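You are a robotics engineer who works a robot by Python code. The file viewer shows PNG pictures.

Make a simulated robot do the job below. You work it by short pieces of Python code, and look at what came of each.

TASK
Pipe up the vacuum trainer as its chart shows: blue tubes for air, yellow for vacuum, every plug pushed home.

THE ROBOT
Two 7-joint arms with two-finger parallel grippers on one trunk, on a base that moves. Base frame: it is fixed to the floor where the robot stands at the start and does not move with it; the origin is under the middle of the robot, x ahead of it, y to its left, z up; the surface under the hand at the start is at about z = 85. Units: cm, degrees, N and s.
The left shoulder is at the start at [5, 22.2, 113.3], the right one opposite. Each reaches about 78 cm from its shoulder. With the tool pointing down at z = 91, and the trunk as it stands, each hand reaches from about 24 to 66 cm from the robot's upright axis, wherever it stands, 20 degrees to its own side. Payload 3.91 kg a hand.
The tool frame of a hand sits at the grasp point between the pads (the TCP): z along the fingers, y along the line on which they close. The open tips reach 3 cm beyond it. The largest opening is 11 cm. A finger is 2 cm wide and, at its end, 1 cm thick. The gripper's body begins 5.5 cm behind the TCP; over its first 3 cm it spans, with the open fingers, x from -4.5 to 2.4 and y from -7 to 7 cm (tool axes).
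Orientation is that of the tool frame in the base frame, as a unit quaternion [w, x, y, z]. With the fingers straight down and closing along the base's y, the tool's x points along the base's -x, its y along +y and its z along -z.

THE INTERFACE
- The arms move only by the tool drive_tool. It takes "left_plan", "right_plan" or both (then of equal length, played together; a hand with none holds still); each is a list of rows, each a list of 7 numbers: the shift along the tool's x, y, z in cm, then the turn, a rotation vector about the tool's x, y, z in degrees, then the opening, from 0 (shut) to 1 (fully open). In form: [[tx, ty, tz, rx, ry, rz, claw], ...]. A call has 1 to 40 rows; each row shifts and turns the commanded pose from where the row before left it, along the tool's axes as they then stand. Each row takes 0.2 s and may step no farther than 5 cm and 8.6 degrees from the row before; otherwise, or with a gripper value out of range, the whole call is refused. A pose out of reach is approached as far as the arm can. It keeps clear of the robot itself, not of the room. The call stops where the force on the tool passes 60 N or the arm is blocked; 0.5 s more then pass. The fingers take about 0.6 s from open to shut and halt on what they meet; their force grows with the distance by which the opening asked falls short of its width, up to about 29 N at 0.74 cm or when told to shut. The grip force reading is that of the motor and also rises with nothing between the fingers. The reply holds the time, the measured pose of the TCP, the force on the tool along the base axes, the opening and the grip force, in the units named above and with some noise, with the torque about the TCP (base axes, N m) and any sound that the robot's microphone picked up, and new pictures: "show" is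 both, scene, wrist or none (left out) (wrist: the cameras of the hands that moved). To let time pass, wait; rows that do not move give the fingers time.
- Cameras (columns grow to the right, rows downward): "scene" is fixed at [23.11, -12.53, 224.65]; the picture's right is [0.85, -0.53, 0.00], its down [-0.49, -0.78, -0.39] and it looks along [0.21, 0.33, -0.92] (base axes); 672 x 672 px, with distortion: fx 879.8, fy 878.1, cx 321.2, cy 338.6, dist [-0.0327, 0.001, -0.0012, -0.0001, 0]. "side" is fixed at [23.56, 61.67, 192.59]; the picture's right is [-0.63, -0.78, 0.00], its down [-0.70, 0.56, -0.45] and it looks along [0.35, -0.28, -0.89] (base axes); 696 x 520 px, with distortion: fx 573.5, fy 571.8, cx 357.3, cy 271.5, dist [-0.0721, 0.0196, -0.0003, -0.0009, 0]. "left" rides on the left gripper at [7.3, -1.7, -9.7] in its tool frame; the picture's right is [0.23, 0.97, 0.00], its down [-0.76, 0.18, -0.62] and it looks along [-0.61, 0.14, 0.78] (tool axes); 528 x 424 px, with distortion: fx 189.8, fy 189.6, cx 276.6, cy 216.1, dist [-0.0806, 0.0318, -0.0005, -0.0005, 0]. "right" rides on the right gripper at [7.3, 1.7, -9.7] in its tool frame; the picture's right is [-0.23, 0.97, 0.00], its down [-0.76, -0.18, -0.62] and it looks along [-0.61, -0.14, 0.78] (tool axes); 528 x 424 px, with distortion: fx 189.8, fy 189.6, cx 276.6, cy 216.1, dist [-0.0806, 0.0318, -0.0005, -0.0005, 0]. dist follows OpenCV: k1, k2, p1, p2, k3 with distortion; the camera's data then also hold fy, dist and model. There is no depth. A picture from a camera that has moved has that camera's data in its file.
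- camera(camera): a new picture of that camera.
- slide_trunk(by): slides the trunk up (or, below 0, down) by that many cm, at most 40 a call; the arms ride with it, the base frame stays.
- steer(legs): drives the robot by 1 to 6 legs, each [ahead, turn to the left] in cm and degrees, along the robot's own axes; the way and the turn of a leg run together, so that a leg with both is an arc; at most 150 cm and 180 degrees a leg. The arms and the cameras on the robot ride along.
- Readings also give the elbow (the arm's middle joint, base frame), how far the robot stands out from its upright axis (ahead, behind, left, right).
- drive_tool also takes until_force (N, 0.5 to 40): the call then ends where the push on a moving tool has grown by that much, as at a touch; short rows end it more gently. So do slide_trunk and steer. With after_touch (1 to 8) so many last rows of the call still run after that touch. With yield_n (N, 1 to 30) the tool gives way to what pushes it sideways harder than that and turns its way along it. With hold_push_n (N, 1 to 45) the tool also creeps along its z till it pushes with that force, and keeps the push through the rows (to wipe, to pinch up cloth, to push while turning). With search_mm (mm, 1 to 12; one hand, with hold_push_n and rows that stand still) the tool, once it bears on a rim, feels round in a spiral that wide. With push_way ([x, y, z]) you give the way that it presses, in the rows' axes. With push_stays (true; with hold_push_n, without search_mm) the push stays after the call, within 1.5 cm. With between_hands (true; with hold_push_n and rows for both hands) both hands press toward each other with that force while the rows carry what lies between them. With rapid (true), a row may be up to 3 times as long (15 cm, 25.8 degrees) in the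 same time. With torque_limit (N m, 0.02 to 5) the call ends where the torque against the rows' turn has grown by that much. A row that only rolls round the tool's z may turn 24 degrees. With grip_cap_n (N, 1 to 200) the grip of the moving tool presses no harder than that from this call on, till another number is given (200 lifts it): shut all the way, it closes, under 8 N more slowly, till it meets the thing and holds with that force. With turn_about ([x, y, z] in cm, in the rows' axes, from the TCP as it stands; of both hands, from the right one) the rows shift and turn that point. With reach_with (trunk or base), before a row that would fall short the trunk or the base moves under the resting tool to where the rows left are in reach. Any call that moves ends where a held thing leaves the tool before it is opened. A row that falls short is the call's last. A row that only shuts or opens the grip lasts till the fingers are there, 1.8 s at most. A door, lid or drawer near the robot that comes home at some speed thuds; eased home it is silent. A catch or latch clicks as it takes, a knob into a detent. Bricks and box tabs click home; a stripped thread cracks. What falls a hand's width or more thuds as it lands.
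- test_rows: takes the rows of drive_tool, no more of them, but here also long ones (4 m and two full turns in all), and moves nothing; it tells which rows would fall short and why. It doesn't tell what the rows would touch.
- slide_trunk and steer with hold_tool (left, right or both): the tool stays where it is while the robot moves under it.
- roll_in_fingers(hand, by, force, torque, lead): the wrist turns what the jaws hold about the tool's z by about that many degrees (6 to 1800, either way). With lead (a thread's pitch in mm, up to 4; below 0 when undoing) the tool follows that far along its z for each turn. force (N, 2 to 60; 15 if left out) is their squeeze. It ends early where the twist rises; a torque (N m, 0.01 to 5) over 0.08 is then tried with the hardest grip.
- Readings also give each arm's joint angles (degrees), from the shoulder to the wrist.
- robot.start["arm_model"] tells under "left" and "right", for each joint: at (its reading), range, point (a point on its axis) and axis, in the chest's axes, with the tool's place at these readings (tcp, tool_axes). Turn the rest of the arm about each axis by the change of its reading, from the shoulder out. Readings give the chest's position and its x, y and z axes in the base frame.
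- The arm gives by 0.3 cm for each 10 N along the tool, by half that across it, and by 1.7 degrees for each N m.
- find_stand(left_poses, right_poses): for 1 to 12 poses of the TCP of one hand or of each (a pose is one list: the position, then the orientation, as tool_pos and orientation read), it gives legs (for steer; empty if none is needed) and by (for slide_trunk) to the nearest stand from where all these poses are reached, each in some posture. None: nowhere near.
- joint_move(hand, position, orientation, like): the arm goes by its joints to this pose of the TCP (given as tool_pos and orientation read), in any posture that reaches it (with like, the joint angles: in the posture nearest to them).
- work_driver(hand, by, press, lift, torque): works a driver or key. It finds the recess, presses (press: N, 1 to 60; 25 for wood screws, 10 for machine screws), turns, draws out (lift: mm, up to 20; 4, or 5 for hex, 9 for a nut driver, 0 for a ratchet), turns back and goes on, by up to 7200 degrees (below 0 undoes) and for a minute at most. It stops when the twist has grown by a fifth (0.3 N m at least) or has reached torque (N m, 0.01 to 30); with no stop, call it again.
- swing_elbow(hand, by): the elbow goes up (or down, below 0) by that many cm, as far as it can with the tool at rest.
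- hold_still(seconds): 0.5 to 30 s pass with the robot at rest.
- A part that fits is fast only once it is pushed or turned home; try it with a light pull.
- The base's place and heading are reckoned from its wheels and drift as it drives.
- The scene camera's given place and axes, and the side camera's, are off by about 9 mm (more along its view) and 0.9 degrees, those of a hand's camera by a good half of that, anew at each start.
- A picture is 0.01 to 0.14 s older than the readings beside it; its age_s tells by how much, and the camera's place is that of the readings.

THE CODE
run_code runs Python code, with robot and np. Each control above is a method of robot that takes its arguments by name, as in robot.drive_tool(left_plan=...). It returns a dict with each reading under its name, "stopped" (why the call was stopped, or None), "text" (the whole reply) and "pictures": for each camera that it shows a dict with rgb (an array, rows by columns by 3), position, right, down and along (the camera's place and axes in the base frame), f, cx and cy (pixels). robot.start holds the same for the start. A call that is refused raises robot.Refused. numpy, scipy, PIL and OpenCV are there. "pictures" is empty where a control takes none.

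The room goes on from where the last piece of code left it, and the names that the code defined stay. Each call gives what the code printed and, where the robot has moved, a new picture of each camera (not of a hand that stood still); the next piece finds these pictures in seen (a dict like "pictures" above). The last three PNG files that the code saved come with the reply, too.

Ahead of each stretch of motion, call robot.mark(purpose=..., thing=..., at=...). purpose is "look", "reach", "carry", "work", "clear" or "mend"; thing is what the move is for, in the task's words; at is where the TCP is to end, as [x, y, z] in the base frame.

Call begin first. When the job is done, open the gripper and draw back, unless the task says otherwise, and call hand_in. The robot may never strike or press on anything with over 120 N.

Request:
begin()

```text
The code runs in /workdir/runs/start0.
t: 0.0
left_tool_pos: [26.65, 30.17, 113.57]
left_orientation: [0.0, -0.001, 1.0, 0.0]
left_contact_force: [0.2, 0.1, 0.0]
left_moment: [0.02, -0.04, 0.02]
left_opening: 11.01
left_grip_force: 0.1
left_joint angles: [8.9, 117.2, 22.9, 126.2, -49.1, 97.1, -137.6]
left_elbow: [4.57, 48.38, 127.64]
right_tool_pos: [33.57, 6.7, 121.29]
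right_orientation: [0.0, 0.0, 1.0, 0.001]
right_contact_force: [0.3, 0.7, -0.3]
right_moment: [0.01, 0.0, -0.03]
right_opening: 11.02
right_grip_force: 0.1
right_joint angles: [123.9, -0.3, -77.1, 75.6, -58.5, 108.3, -94.9]
right_elbow: [29.25, -20.05, 129.93]
trunk travel left (down, up): [-37.5, 10.7]
robot x, y, heading: [-0.34, -0.07, -0.1]
stands out: [38.0, 29.3, 55.7, 29.3]
chest position: [0.05, -0.02, 113.39]
chest axes: [[1.0, 0.0, 0.0], [0.0, 1.0, 0.0], [0.0, 0.0, 1.0]]
at 0 s; pictures: scene, right, left, side
```

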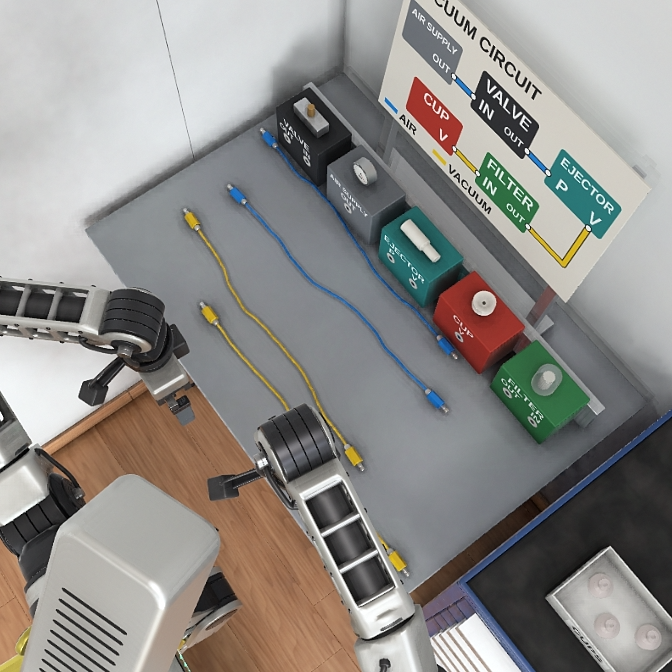

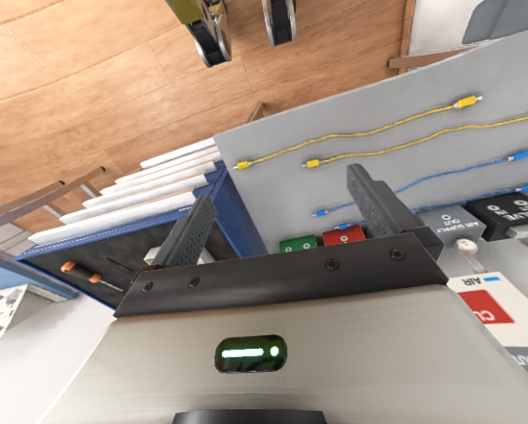

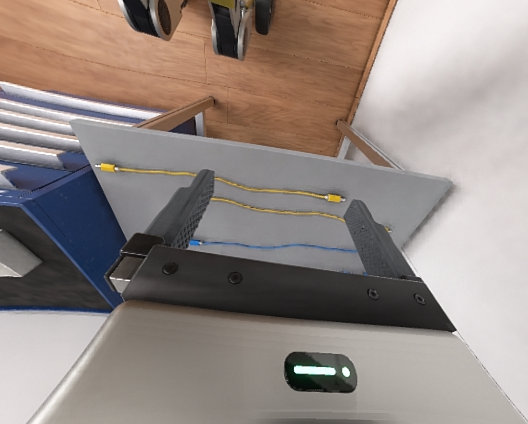

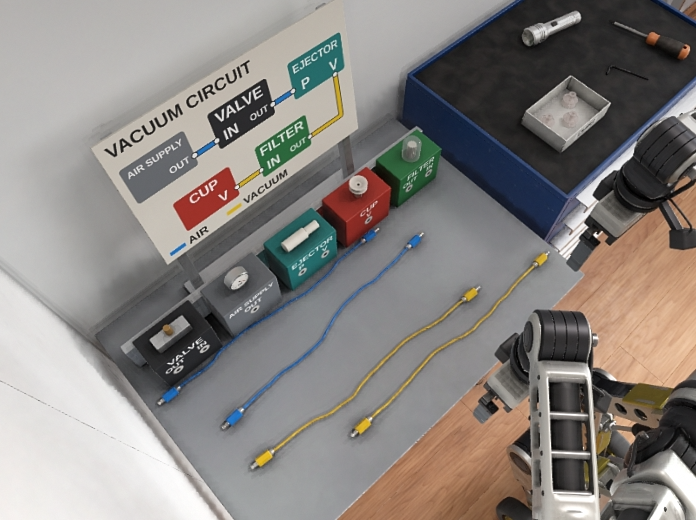

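```python
import cv2, json
from PIL import Image
st=robot.start
print(st.keys())
for k,p in st['pictures'].items():
    print(k,{a:(b if a!='rgb' else b.shape) for a,b in p.items()})
print(st['arm_model'])
def crop(p,x0,y0,x1,y1,s,name):
    im=Image.fromarray(p['rgb'] if isinstance(p,dict) else p).crop((x0,y0,x1,y1)).resize((int((x1-x0)*s),int((y1-y0)*s)),Image.BICUBIC); im.save(name)
P=st['pictures']
crop(P['scene'],240,70,480,310,4.5,'a.png')
crop(P['scene'],380,220,620,460,4.5,'b.png')
crop(P['side'],120,120,460,440,3.5,'c.png')
```

```text
dict_keys(['stopped', 'text', 't', 'left_tool_pos', 'left_orientation', 'left_contact_force', 'left_moment', 'left_opening', 'left_grip_force', 'left_joint angles', 'left_elbow', 'right_tool_pos', 'right_orientation', 'right_contact_force', 'right_moment', 'right_opening', 'right_grip_force', 'right_joint angles', 'right_elbow', 'trunk travel left (down, up)', 'robot x, y, heading', 'stands out', 'chest position', 'chest axes', 'pictures', 'arm_model'])
scene {'position': array([ 23.11, -12.53, 224.65]), 'right': array([ 0.8452, -0.5344,  0.    ]), 'down': array([-0.4927, -0.7793, -0.3871]), 'along': array([ 0.2069,  0.3272, -0.922 ]), 'f': 879.8, 'cx': 321.2, 'cy': 338.6, 'fy': 878.1, 'dist': array([-0.0327,  0.001 , -0.0012, -0.0001,  0.    ]), 'model': 'radial', 'age_s': 0.039, 'rgb': (672, 672, 3)}
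right {'position': array([ 26.27,   8.2 , 131.07]), 'right': array([0.2262, 0.9741, 0.0014]), 'down': array([ 0.7621, -0.1779,  0.6224]), 'along': array([ 0.6065, -0.1398, -0.7827]), 'f': 189.8, 'cx': 276.6, 'cy': 216.1, 'fy': 189.6, 'dist': array([-0.0806,  0.0318, -0.0005, -0.0005,  0.    ]), 'model': 'radial', 'age_s': 0.024, 'rgb': (424, 528, 3)}
left {'position': array([ 19.42,  28.59, 123.3 ]), 'right': array([-2.267e-01,  9.739e-01, -6.000e-04]), 'down': array([0.7614, 0.1777, 0.6235]), 'along': array([ 0.6074,  0.1409, -0.7818]), 'f': 189.8, 'cx': 276.6, 'cy': 216.1, 'fy': 189.6, 'dist': array([-0.0806,  0.0318, -0.0005, -0.0005,  0.    ]), 'model': 'radial', 'age_s': 0.019, 'rgb': (424, 528, 3)}
side {'position': array([ 23.56,  61.67, 192.59]), 'right': array([-0.6251, -0.7805,  0.    ]), 'down': array([-0.6951,  0.5567, -0.4548]), 'along': array([ 0.355 , -0.2843, -0.8906]), 'f': 573.5, 'cx': 357.3, 'cy': 271.5, 'fy': 571.8, 'dist': array([-0.0721,  0.0196, -0.0003, -0.0009,  0.    ]), 'model': 'radial', 'age_s': 0.048, 'rgb': (520, 696, 3)}
{'left': {'at': [8.88, 117.18, 22.86, 126.2, -49.09, 97.12, -137.64], 'range': [[-66.0, 170.0], [-23.0, 147.0], [-147.0, 147.0], [2.0, 144.0], [-164.0, 164.0], [-115.0, 115.0], [-172.0, 172.0]], 'point': [[5.0, 15.78, 0.0], [5.0, 22.22, 0.0], [4.37, 30.17, 4.03], [4.62, 48.34, 14.4], [12.27, 43.41, 16.84], [26.63, 30.31, 19.26], [26.63, 30.31, 13.76]], 'axis': [[0.0, -1.0, 0.0], [0.988, 0.0, 0.1544], [0.0705, -0.8896, -0.4512], [0.5104, 0.4208, -0.7499], [-0.7332, 0.6686, -0.1239], [0.6738, 0.7389, 0.0], [0.0, 0.0, 1.0]], 'slides': [False, False, False, False, False, False, False], 'tcp': [26.63, 30.31, 0.26], 'tool_axes': [[-1.0, 0.0, 0.0], [0.0, 1.0, 0.0], [0.0, 0.0, -1.0]]}, 'right': {'at': [123.92, -0.31, -77.14, 75.62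, -58.53, 108.28, -94.93], 'range': [[-66.0, 170.0], [-23.0, 147.0], [-147.0, 147.0], [2.0, 144.0], [-164.0, 164.0], [-115.0, 115.0], [-172.0, 172.0]], 'point': [[5.0, -15.78, 0.0], [5.0, -22.22, 0.0], [12.41, -22.18, 4.98], [29.44, -20.11, 16.97], [31.86, -11.87, 20.86], [33.45, 6.65, 27.03], [33.45, 6.66, 21.53]], 'axis': [[0.0, -1.0, 0.0], [0.5581, 0.0, -0.8298], [0.8298, 0.0054, 0.5581], [-0.5431, -0.2226, 0.8096], [0.0814, 0.9457, 0.3147], [-0.9963, 0.0858, 0.0001], [0.0, 0.001, -1.0]], 'slides': [False, False, False, False, False, False, False], 'tcp': [33.45, 6.67, 8.03], 'tool_axes': [[-1.0, -0.0002, 0.0], [-0.0002, 1.0, 0.001], [0.0, 0.001, -1.0]]}}
at 0 s; pictures: a.png, b.png, c.png
```

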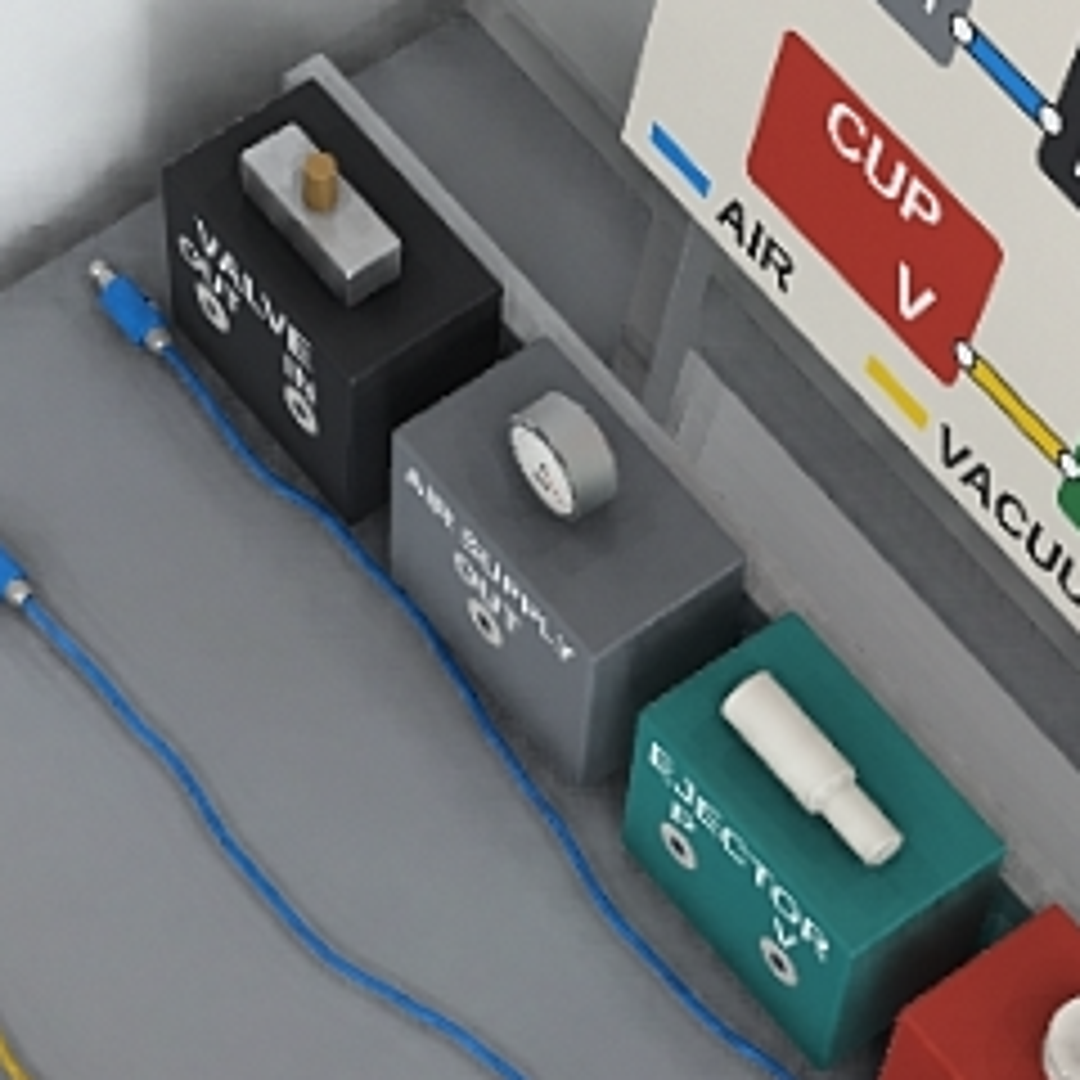

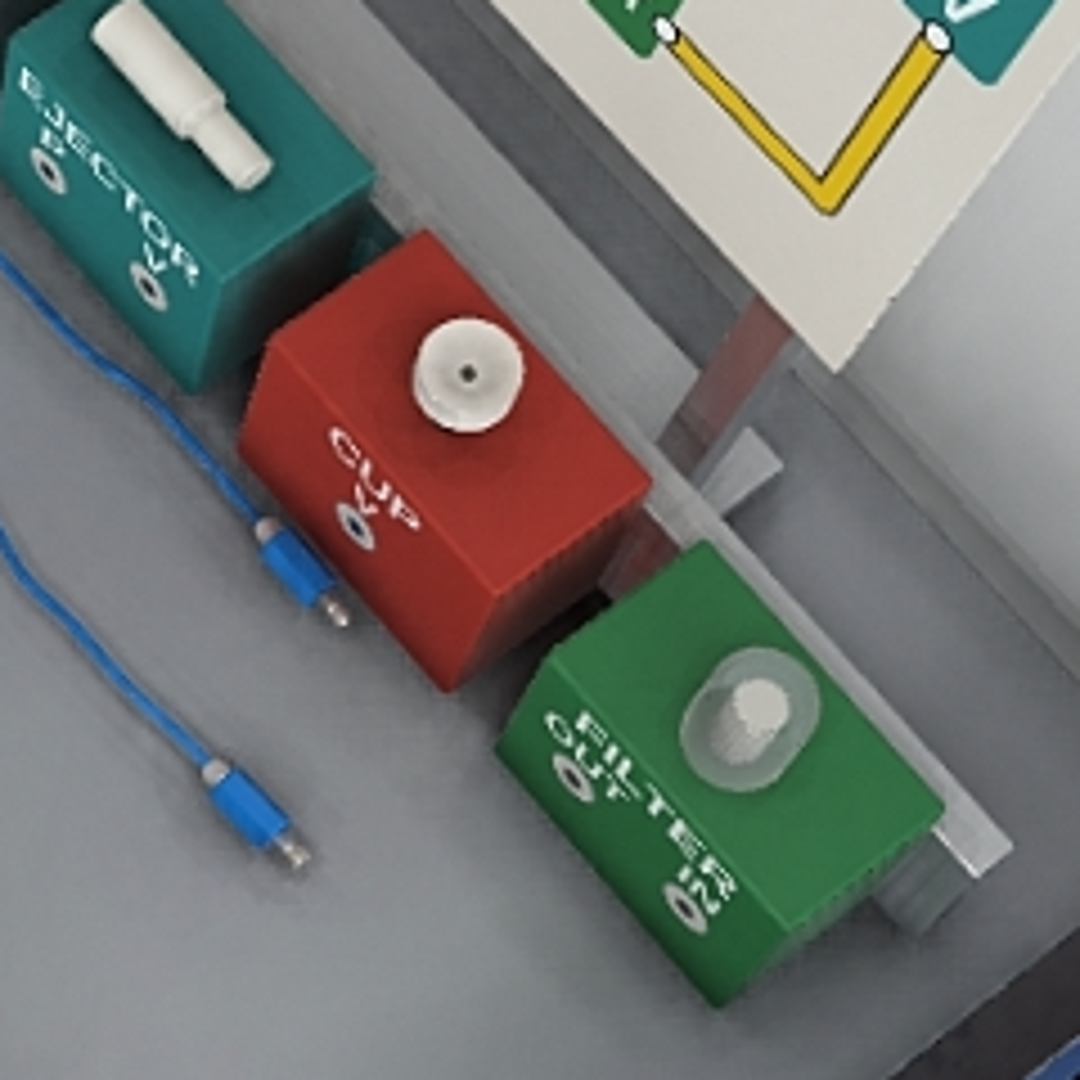

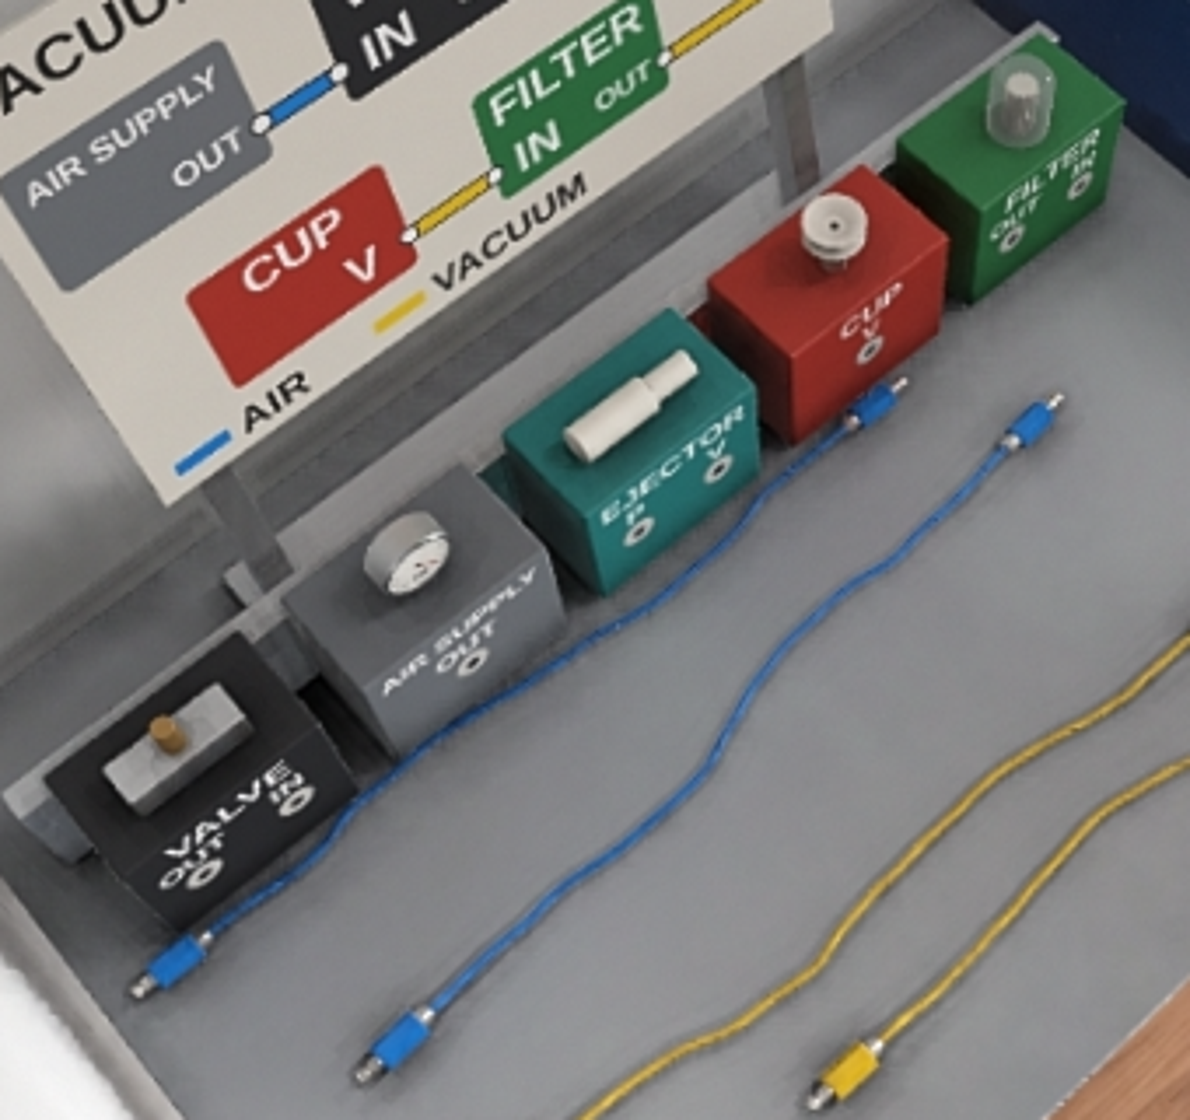

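```python
def Kmat(p): return np.array([[p['f'],0,p['cx']],[0,p['fy'],p['cy']],[0,0,1.]])
def Rm(p): return np.array([p['right'],p['down'],p['along']]).T
def ray(p,uv):
    n=cv2.undistortPointsIter(np.array([[uv]],float),Kmat(p),np.array(p['dist'],float),None,None,(3,100,1e-9))[0,0]
    d=Rm(p)@np.array([n[0],n[1],1]); return np.array(p['position'],float),d/np.linalg.norm(d)
def proj(p,X):
    X=np.atleast_2d(np.array(X,float)); c=(X-p['position'])@Rm(p)
    return cv2.projectPoints(c,np.zeros(3),np.zeros(3),Kmat(p),np.array(p['dist'],float))[0][:,0,:].squeeze()
def tri(obs):
    A=np.zeros((3,3));b=np.zeros(3);rs=[]
    for p,uv in obs:
        o,d=ray(p,uv);M=np.eye(3)-np.outer(d,d);A+=M;b+=M@o;rs.append((o,M))
    X=np.linalg.solve(A,b);return X,[round(float(np.linalg.norm(M@(X-o))),2) for o,M in rs]
def onz(p,uv,z):
    o,d=ray(p,uv);return o+d*(z-o[2])/d[2]
np.set_printoptions(precision=2,suppress=True,linewidth=150)
S=P['scene'];D=P['side']
def ca(u,v): return (240+u/4.5-.5,70+v/4.5-.5)
def cb(u,v): return (380+u/4.5-.5,220+v/4.5-.5)
def cc(u,v): return (120+u/3.5-.5,120+v/3.5-.5)
ports={'VOUT':(ca(212,308),cc(203,873)),'VIN':(ca(301,411),cc(296,800)),'SOUT':(ca(485,622),cc(473,662)),'EP':(ca(678,846),cc(638,530)),'EV':(ca(778,961),cc(717,468)),
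'CV':(cb(355,526),cc(869,348)),'FOUT':(cb(573,777),cc(1011,238)),'FIN':(cb(685,907),cc(1079,185)),
'b1L':(ca(130,310),cc(175,962)),'b1R':(cb(297,569),cc(875,402)),'b2R':(cb(251,812),cc(1033,424)),
'valve TR':(ca(352,378),cc(314,722)),'sup TR':(ca(594,657),cc(551,545)),'ej TL':(ca(640,713),cc(584,508)),'ej TR':(ca(848,953),cc(755,381)),'cup TL':(cb(269,341),cc(792,357)),'cup TR':(cb(497,597),cc(947,240)),'fil TR':(cb(787,929),cc(1124,102)),'fil TL':(cb(551,651),cc(973,216)),
'ej BL':(ca(624,833),cc(606,592)),'cup BL':(cb(239,441),cc(793,446)),'fil BL':(cb(497,747),cc(971,303))}
for k,(a,b) in ports.items(): print(k,*tri([(S,a),(D,b)]))
crop(S,160,160,320,340,6,'a.png')
crop(S,300,370,480,600,5,'b.png')
crop(D,200,220,580,500,3.2,'c.png')
```

```text
VOUT [66.3  67.42 97.84] [0.36, 0.36]
VIN [66.81 61.77 97.55] [0.35, 0.35]
SOUT [67.82 50.49 96.98] [0.39, 0.39]
EP [68.89 39.07 96.39] [0.32, 0.32]
EV [69.41 33.36 96.13] [0.33, 0.33]
CV [70.36 21.78 95.79] [0.3, 0.3]
FOUT [71.35 10.18 95.33] [0.34, 0.34]
FIN [71.79  4.36 95.23] [0.35, 0.35]
b1L [64.63 71.12 94.6 ] [0.36, 0.36]
b1R [68.88 22.44 92.38] [0.28, 0.28]
b2R [62.34 15.91 91.64] [0.3, 0.3]
valve TR [ 67.35  58.97 102.69] [0.37, 0.37]
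sup TR [ 68.27  44.45 102.49] [0.48, 0.48]
ej TL [ 68.74  41.86 102.29] [0.2, 0.2]
ej TR [ 69.6   30.28 101.84] [0.28, 0.28]
cup TL [ 69.93  27.57 101.17] [0.31, 0.31]
cup TR [ 71.04  15.8  100.5 ] [0.42, 0.42]
fil TR [ 72.16   1.28 100.36] [0.4, 0.4]
fil TL [ 71.61  13.34 100.03] [0.4, 0.4]
ej BL [68.58 41.94 93.04] [0.43, 0.43]
cup BL [69.99 27.81 91.89] [0.48, 0.48]
fil BL [71.13 13.2  91.55] [0.37, 0.37]
at 0 s; pictures: a.png, b.png, c.png
```

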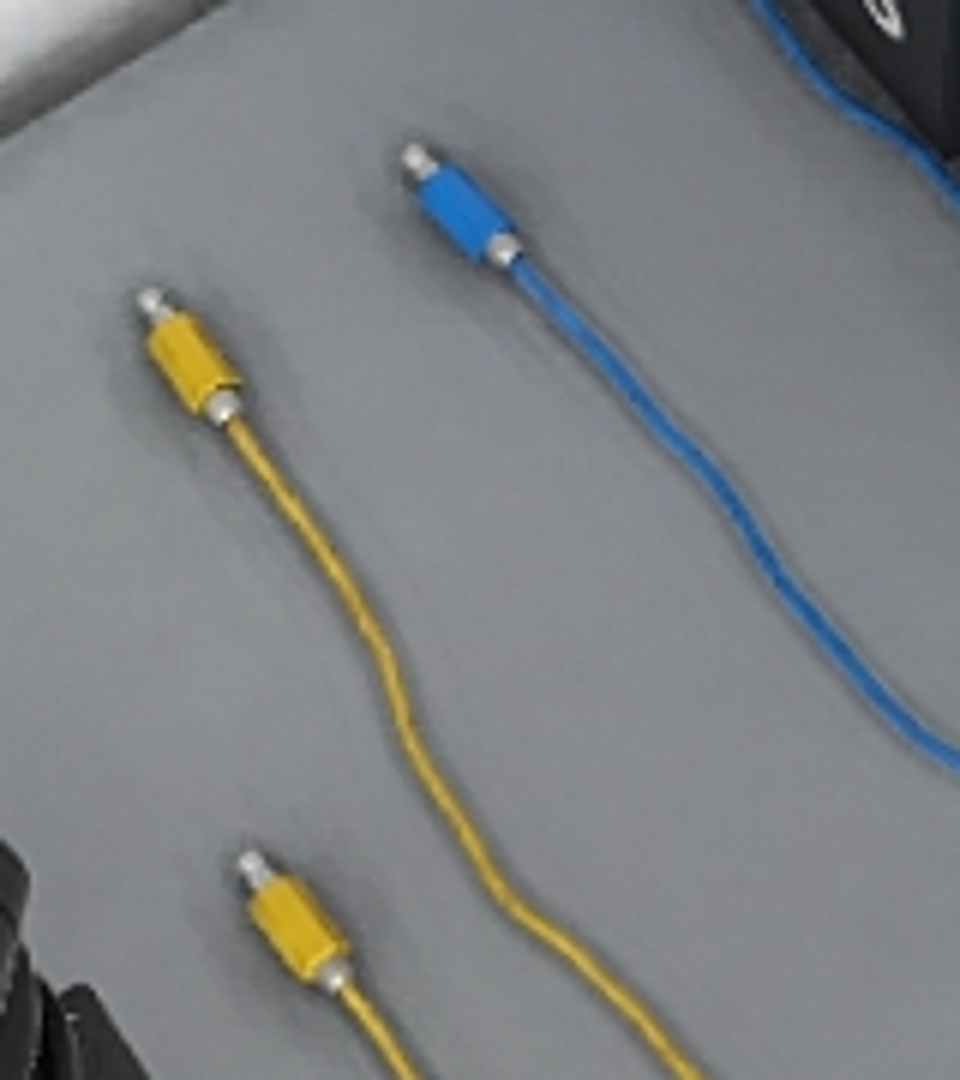

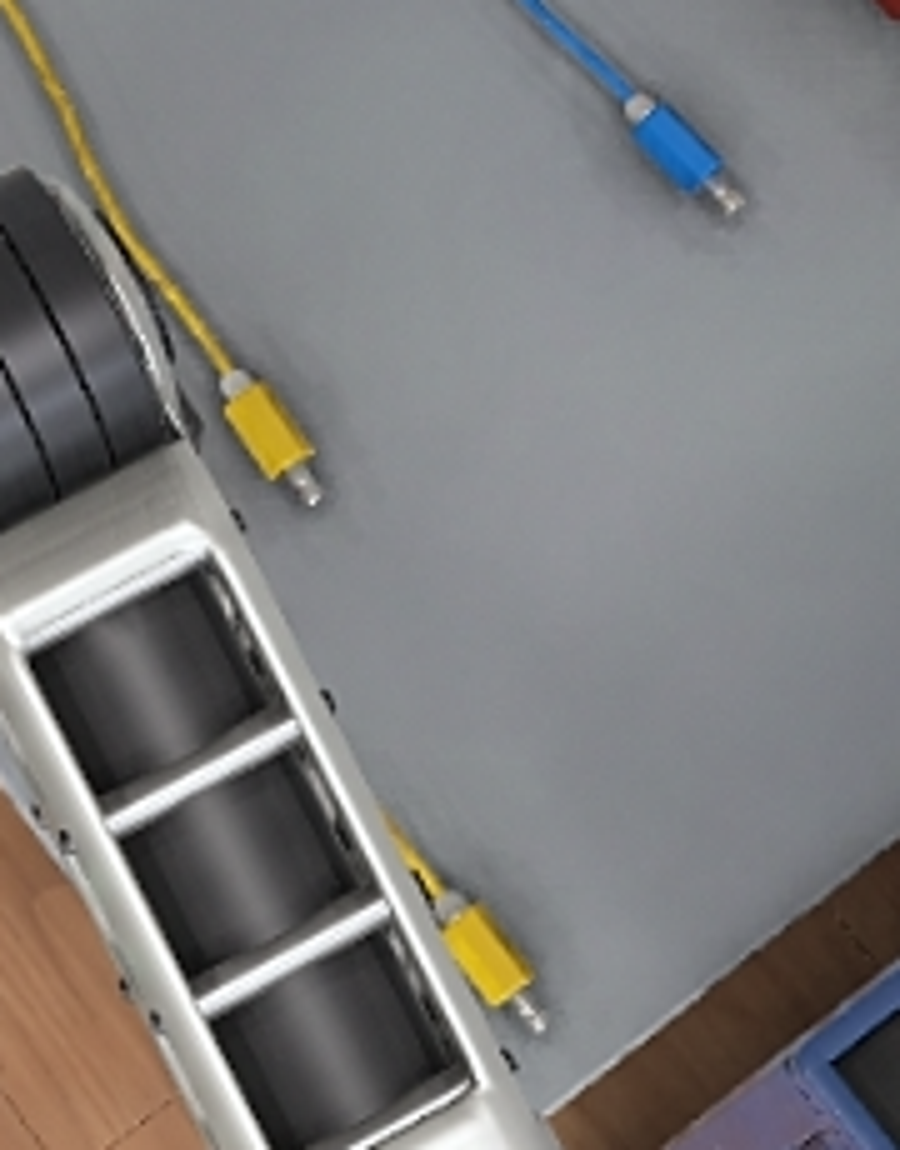

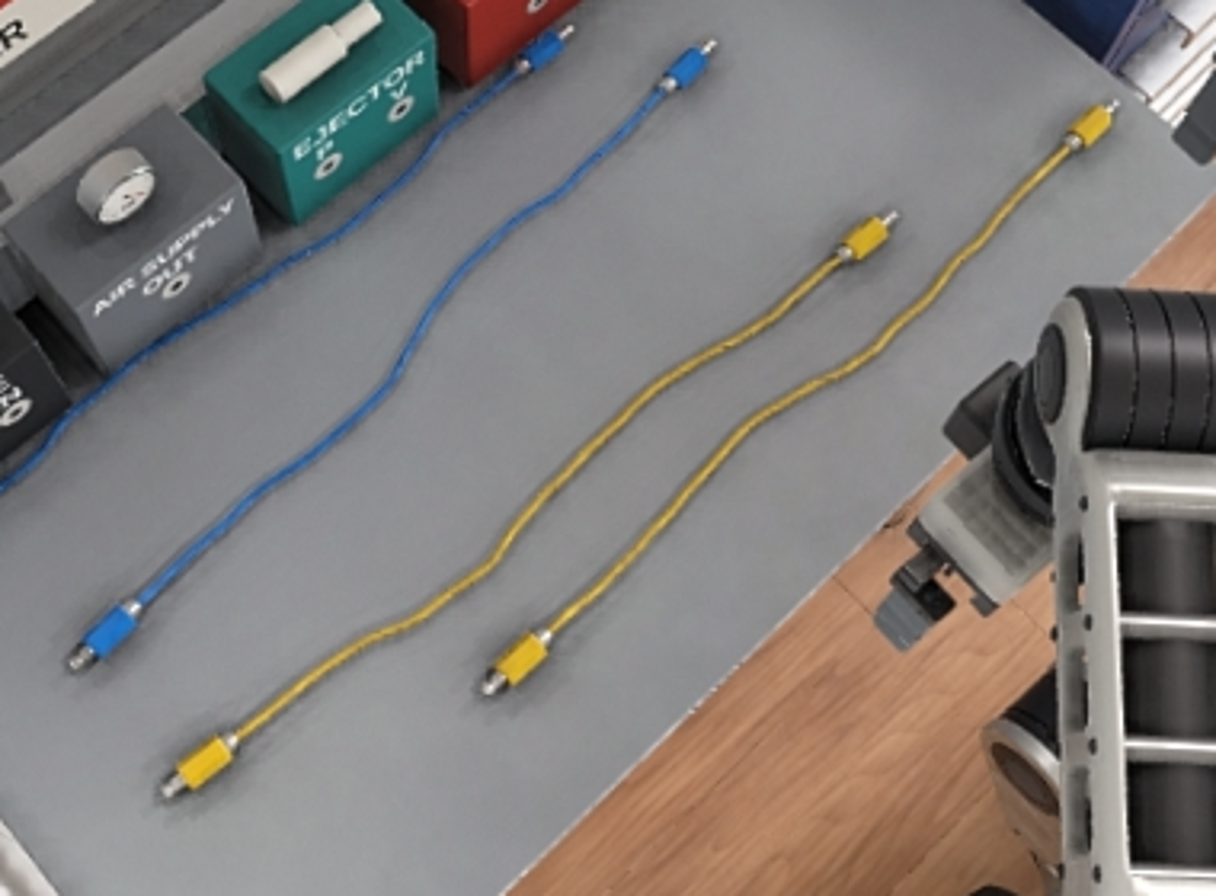

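```python
crop(P['right'],200,60,528,280,4,'a.png')
crop(P['left'],50,90,470,300,3.2,'b.png')
crop(S,40,270,340,540,3.6,'c.png')
```

```text
at 0 s; pictures: a.png, b.png, c.png
```

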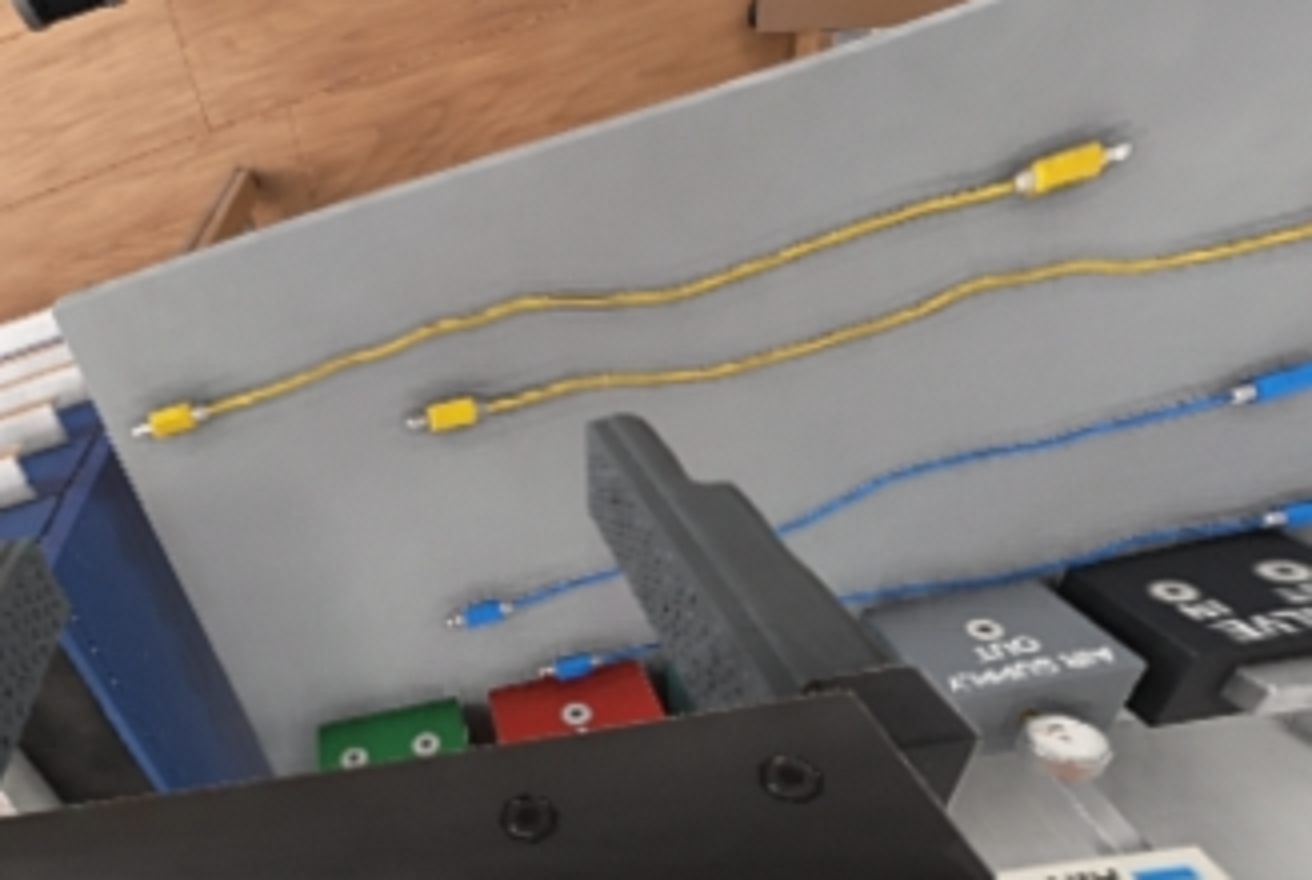

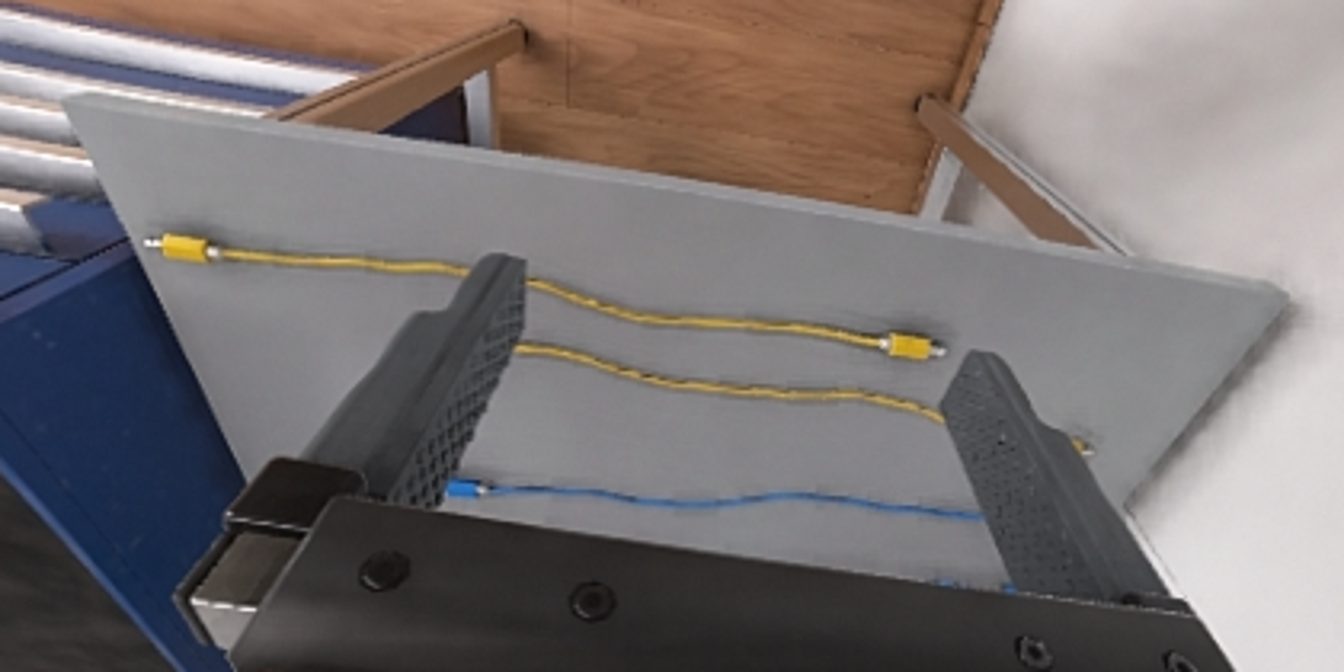

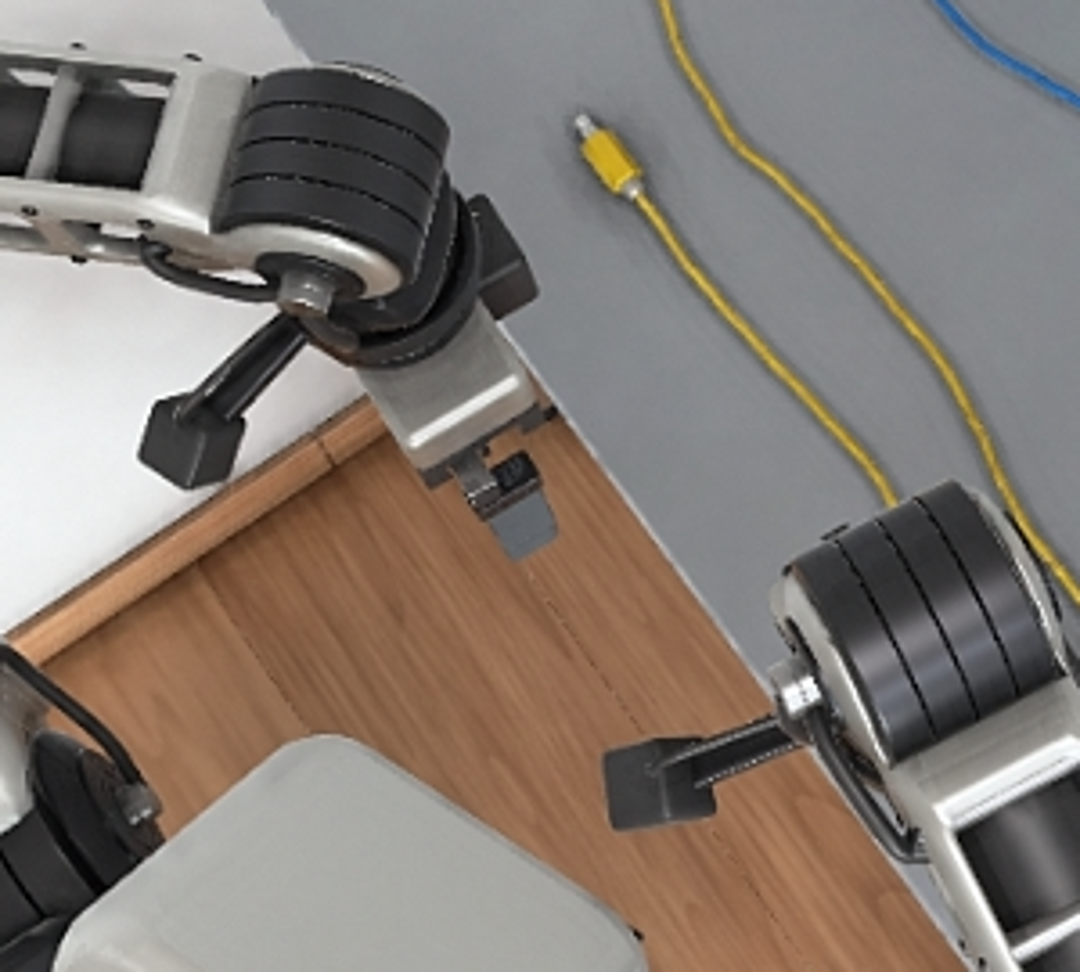

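```python
from scipy.optimize import least_squares
from scipy.spatial.transform import Rotation as Rot
R0=P['right'];L0=P['left']
def mk(x0,y0,s): return lambda u,v:(x0+u/s-.5,y0+v/s-.5)
s1=mk(160,160,6);s2=mk(300,370,5);d1=mk(200,220,3.2);r1=mk(200,60,4);l1=mk(50,90,3.2);s3=mk(40,270,3.6)
ob={ 
'VOUT':[('S',ca(212,308)),('D',cc(203,873)),('R',r1(1283,571))],
'VIN':[('S',ca(301,411)),('D',cc(296,800)),('R',r1(1171,591))],
'SOUT':[('S',ca(485,622)),('D',cc(473,662)),('R',r1(985,629))],
'EP':[('S',ca(678,846)),('D',cc(638,530))],
'EV':[('S',ca(778,961)),('D',cc(717,468))],
'CV':[('S',cb(355,526)),('D',cc(869,348)),('R',r1(576,713))],
'FOUT':[('S',cb(573,777)),('D',cc(1011,238)),('R',r1(426,744))],
'FIN':[('S',cb(685,907)),('D',cc(1079,185)),('R',r1(354,758))],
'b1L':[('S',ca(130,310)),('D',cc(175,962))],
'b1R':[('S',cb(297,569)),('D',cc(875,402)),('R',r1(574,666))],
'b2L':[('S',s1(463,210)),('D',d1(110,631))],
'b2R':[('S',cb(251,812)),('D',cc(1033,424)),('R',r1(484,613))],
'y1L':[('S',s1(192,360)),('D',d1(204,763))],
'y1R':[('S',s2(268,430)),('D',d1(866,236)),('R',r1(451,414))],
'y2L':[('S',s1(297,927)),('D',d1(521,659)),('R',r1(1067,167)),('L',l1(909,346))],
'y2R':[('S',s2(487,955)),('D',d1(1091,125)),('R',r1(171,420)),('L',l1(185,249))],
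'ftip':[('S',s3(535,548)),('D',d1(912,638))],
}
cams={'S':S,'D':D,'R':R0,'L':L0}
def adj(p,e):
    q=dict(p);R=Rm(p);q['position']=np.array(p['position'])+R@e[:3];R2=R@Rot.from_rotvec(np.radians(e[3:])).as_matrix()
    q['right'],q['down'],q['along']=R2.T;return q
names=list(ob);PN=names[:8];PL=names[8:16]
X0=np.array([tri([(cams[c],uv) for c,uv in ob[n]])[0] for n in names])
def res(v):
    E=v[:24].reshape(4,6);X=dict(zip(names,v[24:].reshape(-1,3)));r=[]
    C={k:adj(cams[k],E[i]) for i,k in enumerate('SDRL')}
    for n in names:
        for c,uv in ob[n]: r+=list((proj(C[c],X[n])-uv)/(0.4 if n!='ftip' else 2))
    for i in range(4):
        f=1 if i<2 else .55
        r+=list(E[i]/(np.array([.5,.5,.8,.55,.55,.55])*f))
    z=np.array([X[n][2] for n in PL]);r+=list((z-z.mean())/.05);r.append((z.mean()-85.9)/2)
    z=np.array([X[n][2] for n in PN]);r+=list((z-z.mean())/.05)
    r+=list((X['ftip']-[26.65,30.17-6,110.57])/.4)
    return np.array(r)
sol=least_squares(res,np.r_[np.zeros(24),X0.ravel()]);print(sol.cost)
E=sol.x[:24].reshape(4,6);print(E);X=dict(zip(names,sol.x[24:].reshape(-1,3)))
cov=np.linalg.inv(sol.jac.T@sol.jac);sd=np.sqrt(np.diag(cov))[24:].reshape(-1,3)
for n,s_ in zip(names,sd): print(n,X[n],s_)
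```

```text
309.2678305064825
[[-0.14  0.    2.2  -1.57  0.42  0.22]
 [ 1.78 -1.78  1.71 -0.82  0.43 -0.5 ]
 [-0.28  0.74 -2.03 -0.46  0.06 -0.53]
 [-0.61  0.52 -2.11 -0.28 -1.06 -0.21]]
VOUT [66.29 64.9  93.2 ] [0.41 0.39 0.4 ]
VIN [66.7  59.09 93.19] [0.4  0.36 0.4 ]
SOUT [67.52 47.61 93.21] [0.39 0.31 0.4 ]
EP [68.39 36.08 93.2 ] [0.39 0.27 0.4 ]
EV [68.81 30.35 93.2 ] [0.39 0.26 0.4 ]
CV [69.65 18.78 93.2 ] [0.4  0.25 0.4 ]
FOUT [70.51  7.24 93.18] [0.4  0.26 0.4 ]
FIN [70.93  1.47 93.18] [0.41 0.28 0.4 ]
b1L [64.67 68.74 89.53] [0.42 0.41 0.41]
b1R [68.22 19.42 89.56] [0.4  0.25 0.41]
b2L [54.07 61.79 89.55] [0.35 0.36 0.41]
b2R [61.48 12.91 89.53] [0.36 0.24 0.41]
y1L [45.   61.73 89.54] [0.32 0.35 0.41]
y1R [45.62 12.29 89.57] [0.29 0.22 0.41]
y2L [38.79 44.8  89.53] [0.27 0.27 0.41]
y2R [42.33 -4.44 89.53] [0.29 0.26 0.41]
ftip [ 26.26  27.52 106.46] [0.25 0.24 0.35]
at 0 s; pictures: none, as the robot has not moved
```

```python
ob.pop('ftip',None)
names=list(ob)
X0=np.array([tri([(cams[c],uv) for c,uv in ob[n]])[0] for n in names])
def res(v):
    E=v[:24].reshape(4,6);X=dict(zip(names,v[24:].reshape(-1,3)));r=[]
    C={k:adj(cams[k],E[i]) for i,k in enumerate('SDRL')}
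    for n in names:
        for c,uv in ob[n]: r+=list((proj(C[c],X[n])-uv)/0.4)
    for i in range(4):
        f=1 if i<2 else .55
        r+=list(E[i]/(np.array([.5,.5,.8,.55,.55,.55])*f))
    z=np.array([X[n][2] for n in PL]);r+=list((z-z.mean())/.05);r.append((z.mean()-85.9)/2)
    z=np.array([X[n][2] for n in PN]);r+=list((z-z.mean())/.05)
    r+=list((proj(C['S'],[26.65,30.17-6.3,110.57])-s3(535,548))/2)
    r+=list((proj(C['D'],[26.65,30.17+6.3,110.57])-d1(912,638))/2)
    return np.array(r)
sol=least_squares(res,np.r_[np.zeros(24),X0.ravel()]);print(sol.cost,sol.fun[-4:])
E=sol.x[:24].reshape(4,6);print(E);X=dict(zip(names,sol.x[24:].reshape(-1,3)))
cov=np.linalg.inv(sol.jac.T@sol.jac);sd=np.sqrt(np.diag(cov))[24:].reshape(-1,3)
for n,s_ in zip(names,sd): print(n,X[n],s_)
C={k:adj(cams[k],E[i]) for i,k in enumerate('SDRL')}
for k,(a,b) in ports.items(): print(k,*tri([(C['S'],a),(C['D'],b)]))
```

```text
15.010039653704391 [-0.57  0.72 -0.94 -1.21]
[[ 0.24  0.6  -0.   -1.05  0.67  0.29]
 [-0.48 -0.05  0.28 -0.31  0.2  -0.08]
 [ 0.2   0.15 -0.05 -0.26 -0.02 -0.4 ]
 [-0.17 -0.09 -0.12  0.09 -0.24  0.1 ]]
VOUT [69.35 68.13 89.08] [0.36 0.36 0.39]
VIN [69.76 62.01 89.07] [0.36 0.33 0.39]
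SOUT [70.57 49.92 89.09] [0.35 0.28 0.39]
EP [71.43 37.78 89.08] [0.35 0.25 0.39]
EV [71.85 31.74 89.08] [0.35 0.24 0.39]
CV [72.68 19.56 89.08] [0.35 0.23 0.39]
FOUT [73.52  7.43 89.07] [0.36 0.25 0.39]
FIN [73.93  1.36 89.07] [0.37 0.26 0.39]
b1L [67.72 72.21 85.16] [0.37 0.38 0.4 ]
b1R [71.22 20.26 85.18] [0.36 0.23 0.4 ]
b2L [56.5  64.91 85.17] [0.31 0.33 0.4 ]
b2R [64.1  13.44 85.14] [0.32 0.22 0.4 ]
y1L [46.96 64.86 85.16] [0.27 0.32 0.4 ]
y1R [47.42 12.84 85.17] [0.24 0.19 0.4 ]
y2L [40.34 47.11 85.15] [0.22 0.23 0.39]
y2R [43.88 -4.75 85.15] [0.25 0.24 0.4 ]
VOUT [69.38 68.15 89.  ] [0.02, 0.02]
VIN [69.75 62.01 89.09] [0.02, 0.02]
SOUT [70.52 49.9  89.18] [0.04, 0.04]
EP [71.41 37.77 89.14] [0.02, 0.02]
EV [71.85 31.74 89.09] [0.01, 0.01]
CV [72.67 19.57 89.15] [0.03, 0.03]
FOUT [73.56  7.43 88.97] [0.02, 0.02]
FIN [73.96  1.35 88.99] [0.02, 0.02]
b1L [67.73 72.22 85.12] [0.02, 0.02]
b1R [71.15 20.24 85.43] [0.03, 0.03]
b2R [64.15 13.41 84.94] [0.04, 0.04]
valve TR [70.2  58.98 94.94] [0.03, 0.03]
sup TR [70.81 43.49 95.54] [0.11, 0.11]
ej TL [71.25 40.74 95.46] [0.18, 0.18]
ej TR [71.94 28.55 95.45] [0.08, 0.08]
cup TL [72.24 25.7  94.81] [0.05, 0.05]
cup TR [73.25 13.37 94.44] [0.07, 0.07]
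fil TR [74.26 -1.77 94.61] [0.06, 0.06]
fil TL [73.82 10.8  93.99] [0.06, 0.06]
ej BL [71.17 40.79 85.32] [0.11, 0.11]
cup BL [72.41 25.87 84.68] [0.17, 0.17]
fil BL [73.4  10.54 84.77] [0.06, 0.06]
at 0 s; pictures: none, as the robot has not moved
```

```python
def ortho(p,z,x0,x1,y0,y1,s,img=None,grid=5):
    # up = +x, left = +y
    xs=np.arange(x1,x0,-1/s);ys=np.arange(y1,y0,-1/s)
    G=np.stack(list(np.meshgrid(xs,ys,indexing='ij'))+[np.full((len(xs),len(ys)),z)],-1).reshape(-1,3)
    c=(G-p['position'])@Rm(p);n=c[:,:2]/c[:,2:];k=p['dist'];r2=(n**2).sum(1,keepdims=True)
    m=n*(1+k[0]*r2+k[1]*r2**2)+np.c_[2*k[2]*n[:,0]*n[:,1]+k[3]*(r2[:,0]+2*n[:,0]**2),k[2]*(r2[:,0]+2*n[:,1]**2)+2*k[3]*n[:,0]*n[:,1]]
    uv=(m*[p['f'],p['fy']]+[p['cx'],p['cy']]);uv[c[:,2]<=0]=-10
    uv=uv.reshape(len(xs),len(ys),2).astype(np.float32)
    o=cv2.remap(p['rgb'] if img is None else img,uv[...,0],uv[...,1],cv2.INTER_CUBIC).copy()
    if grid:
        for x in np.arange(np.ceil(x0/grid)*grid,x1,grid):
            r=int((x1-x)*s);cv2.putText(o,'%g'%x,(2,r-2),0,.45,(255,0,255),1)
            for y in np.arange(np.ceil(y0/grid)*grid,y1,grid):
                c_=int((y1-y)*s);cv2.drawMarker(o,(c_,r),(255,0,255),0,6,1)
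        for y in np.arange(np.ceil(y0/grid)*grid,y1,grid): cv2.putText(o,'%g'%y,(int((y1-y)*s)+2,12),0,.45,(255,0,255),1)
    return o
def avg(cam,n=8):
    ps=[robot.camera(camera=cam)['pictures'][cam] for _ in range(n)]
    q=dict(ps[-1]);q['rgb']=np.mean([p['rgb'] for p in ps],0).round().astype(np.uint8);return q
Sa=adj(avg('scene'),E[0]);Da=adj(avg('side'),E[1])
Image.fromarray(ortho(Sa,84.5,25,100,-20,95,11)).save('a.png')
Image.fromarray(np.vstack([ortho(Sa,84.6,60,80,42,82,32),ortho(Da,84.6,60,80,42,82,32)])).save('b.png')
Image.fromarray(np.vstack([ortho(Sa,84.6,60,80,8,48,32),ortho(Da,84.6,60,80,8,48,32)])).save('c.png')
```

```text
at 0 s; pictures: a.png, b.png, c.png
```

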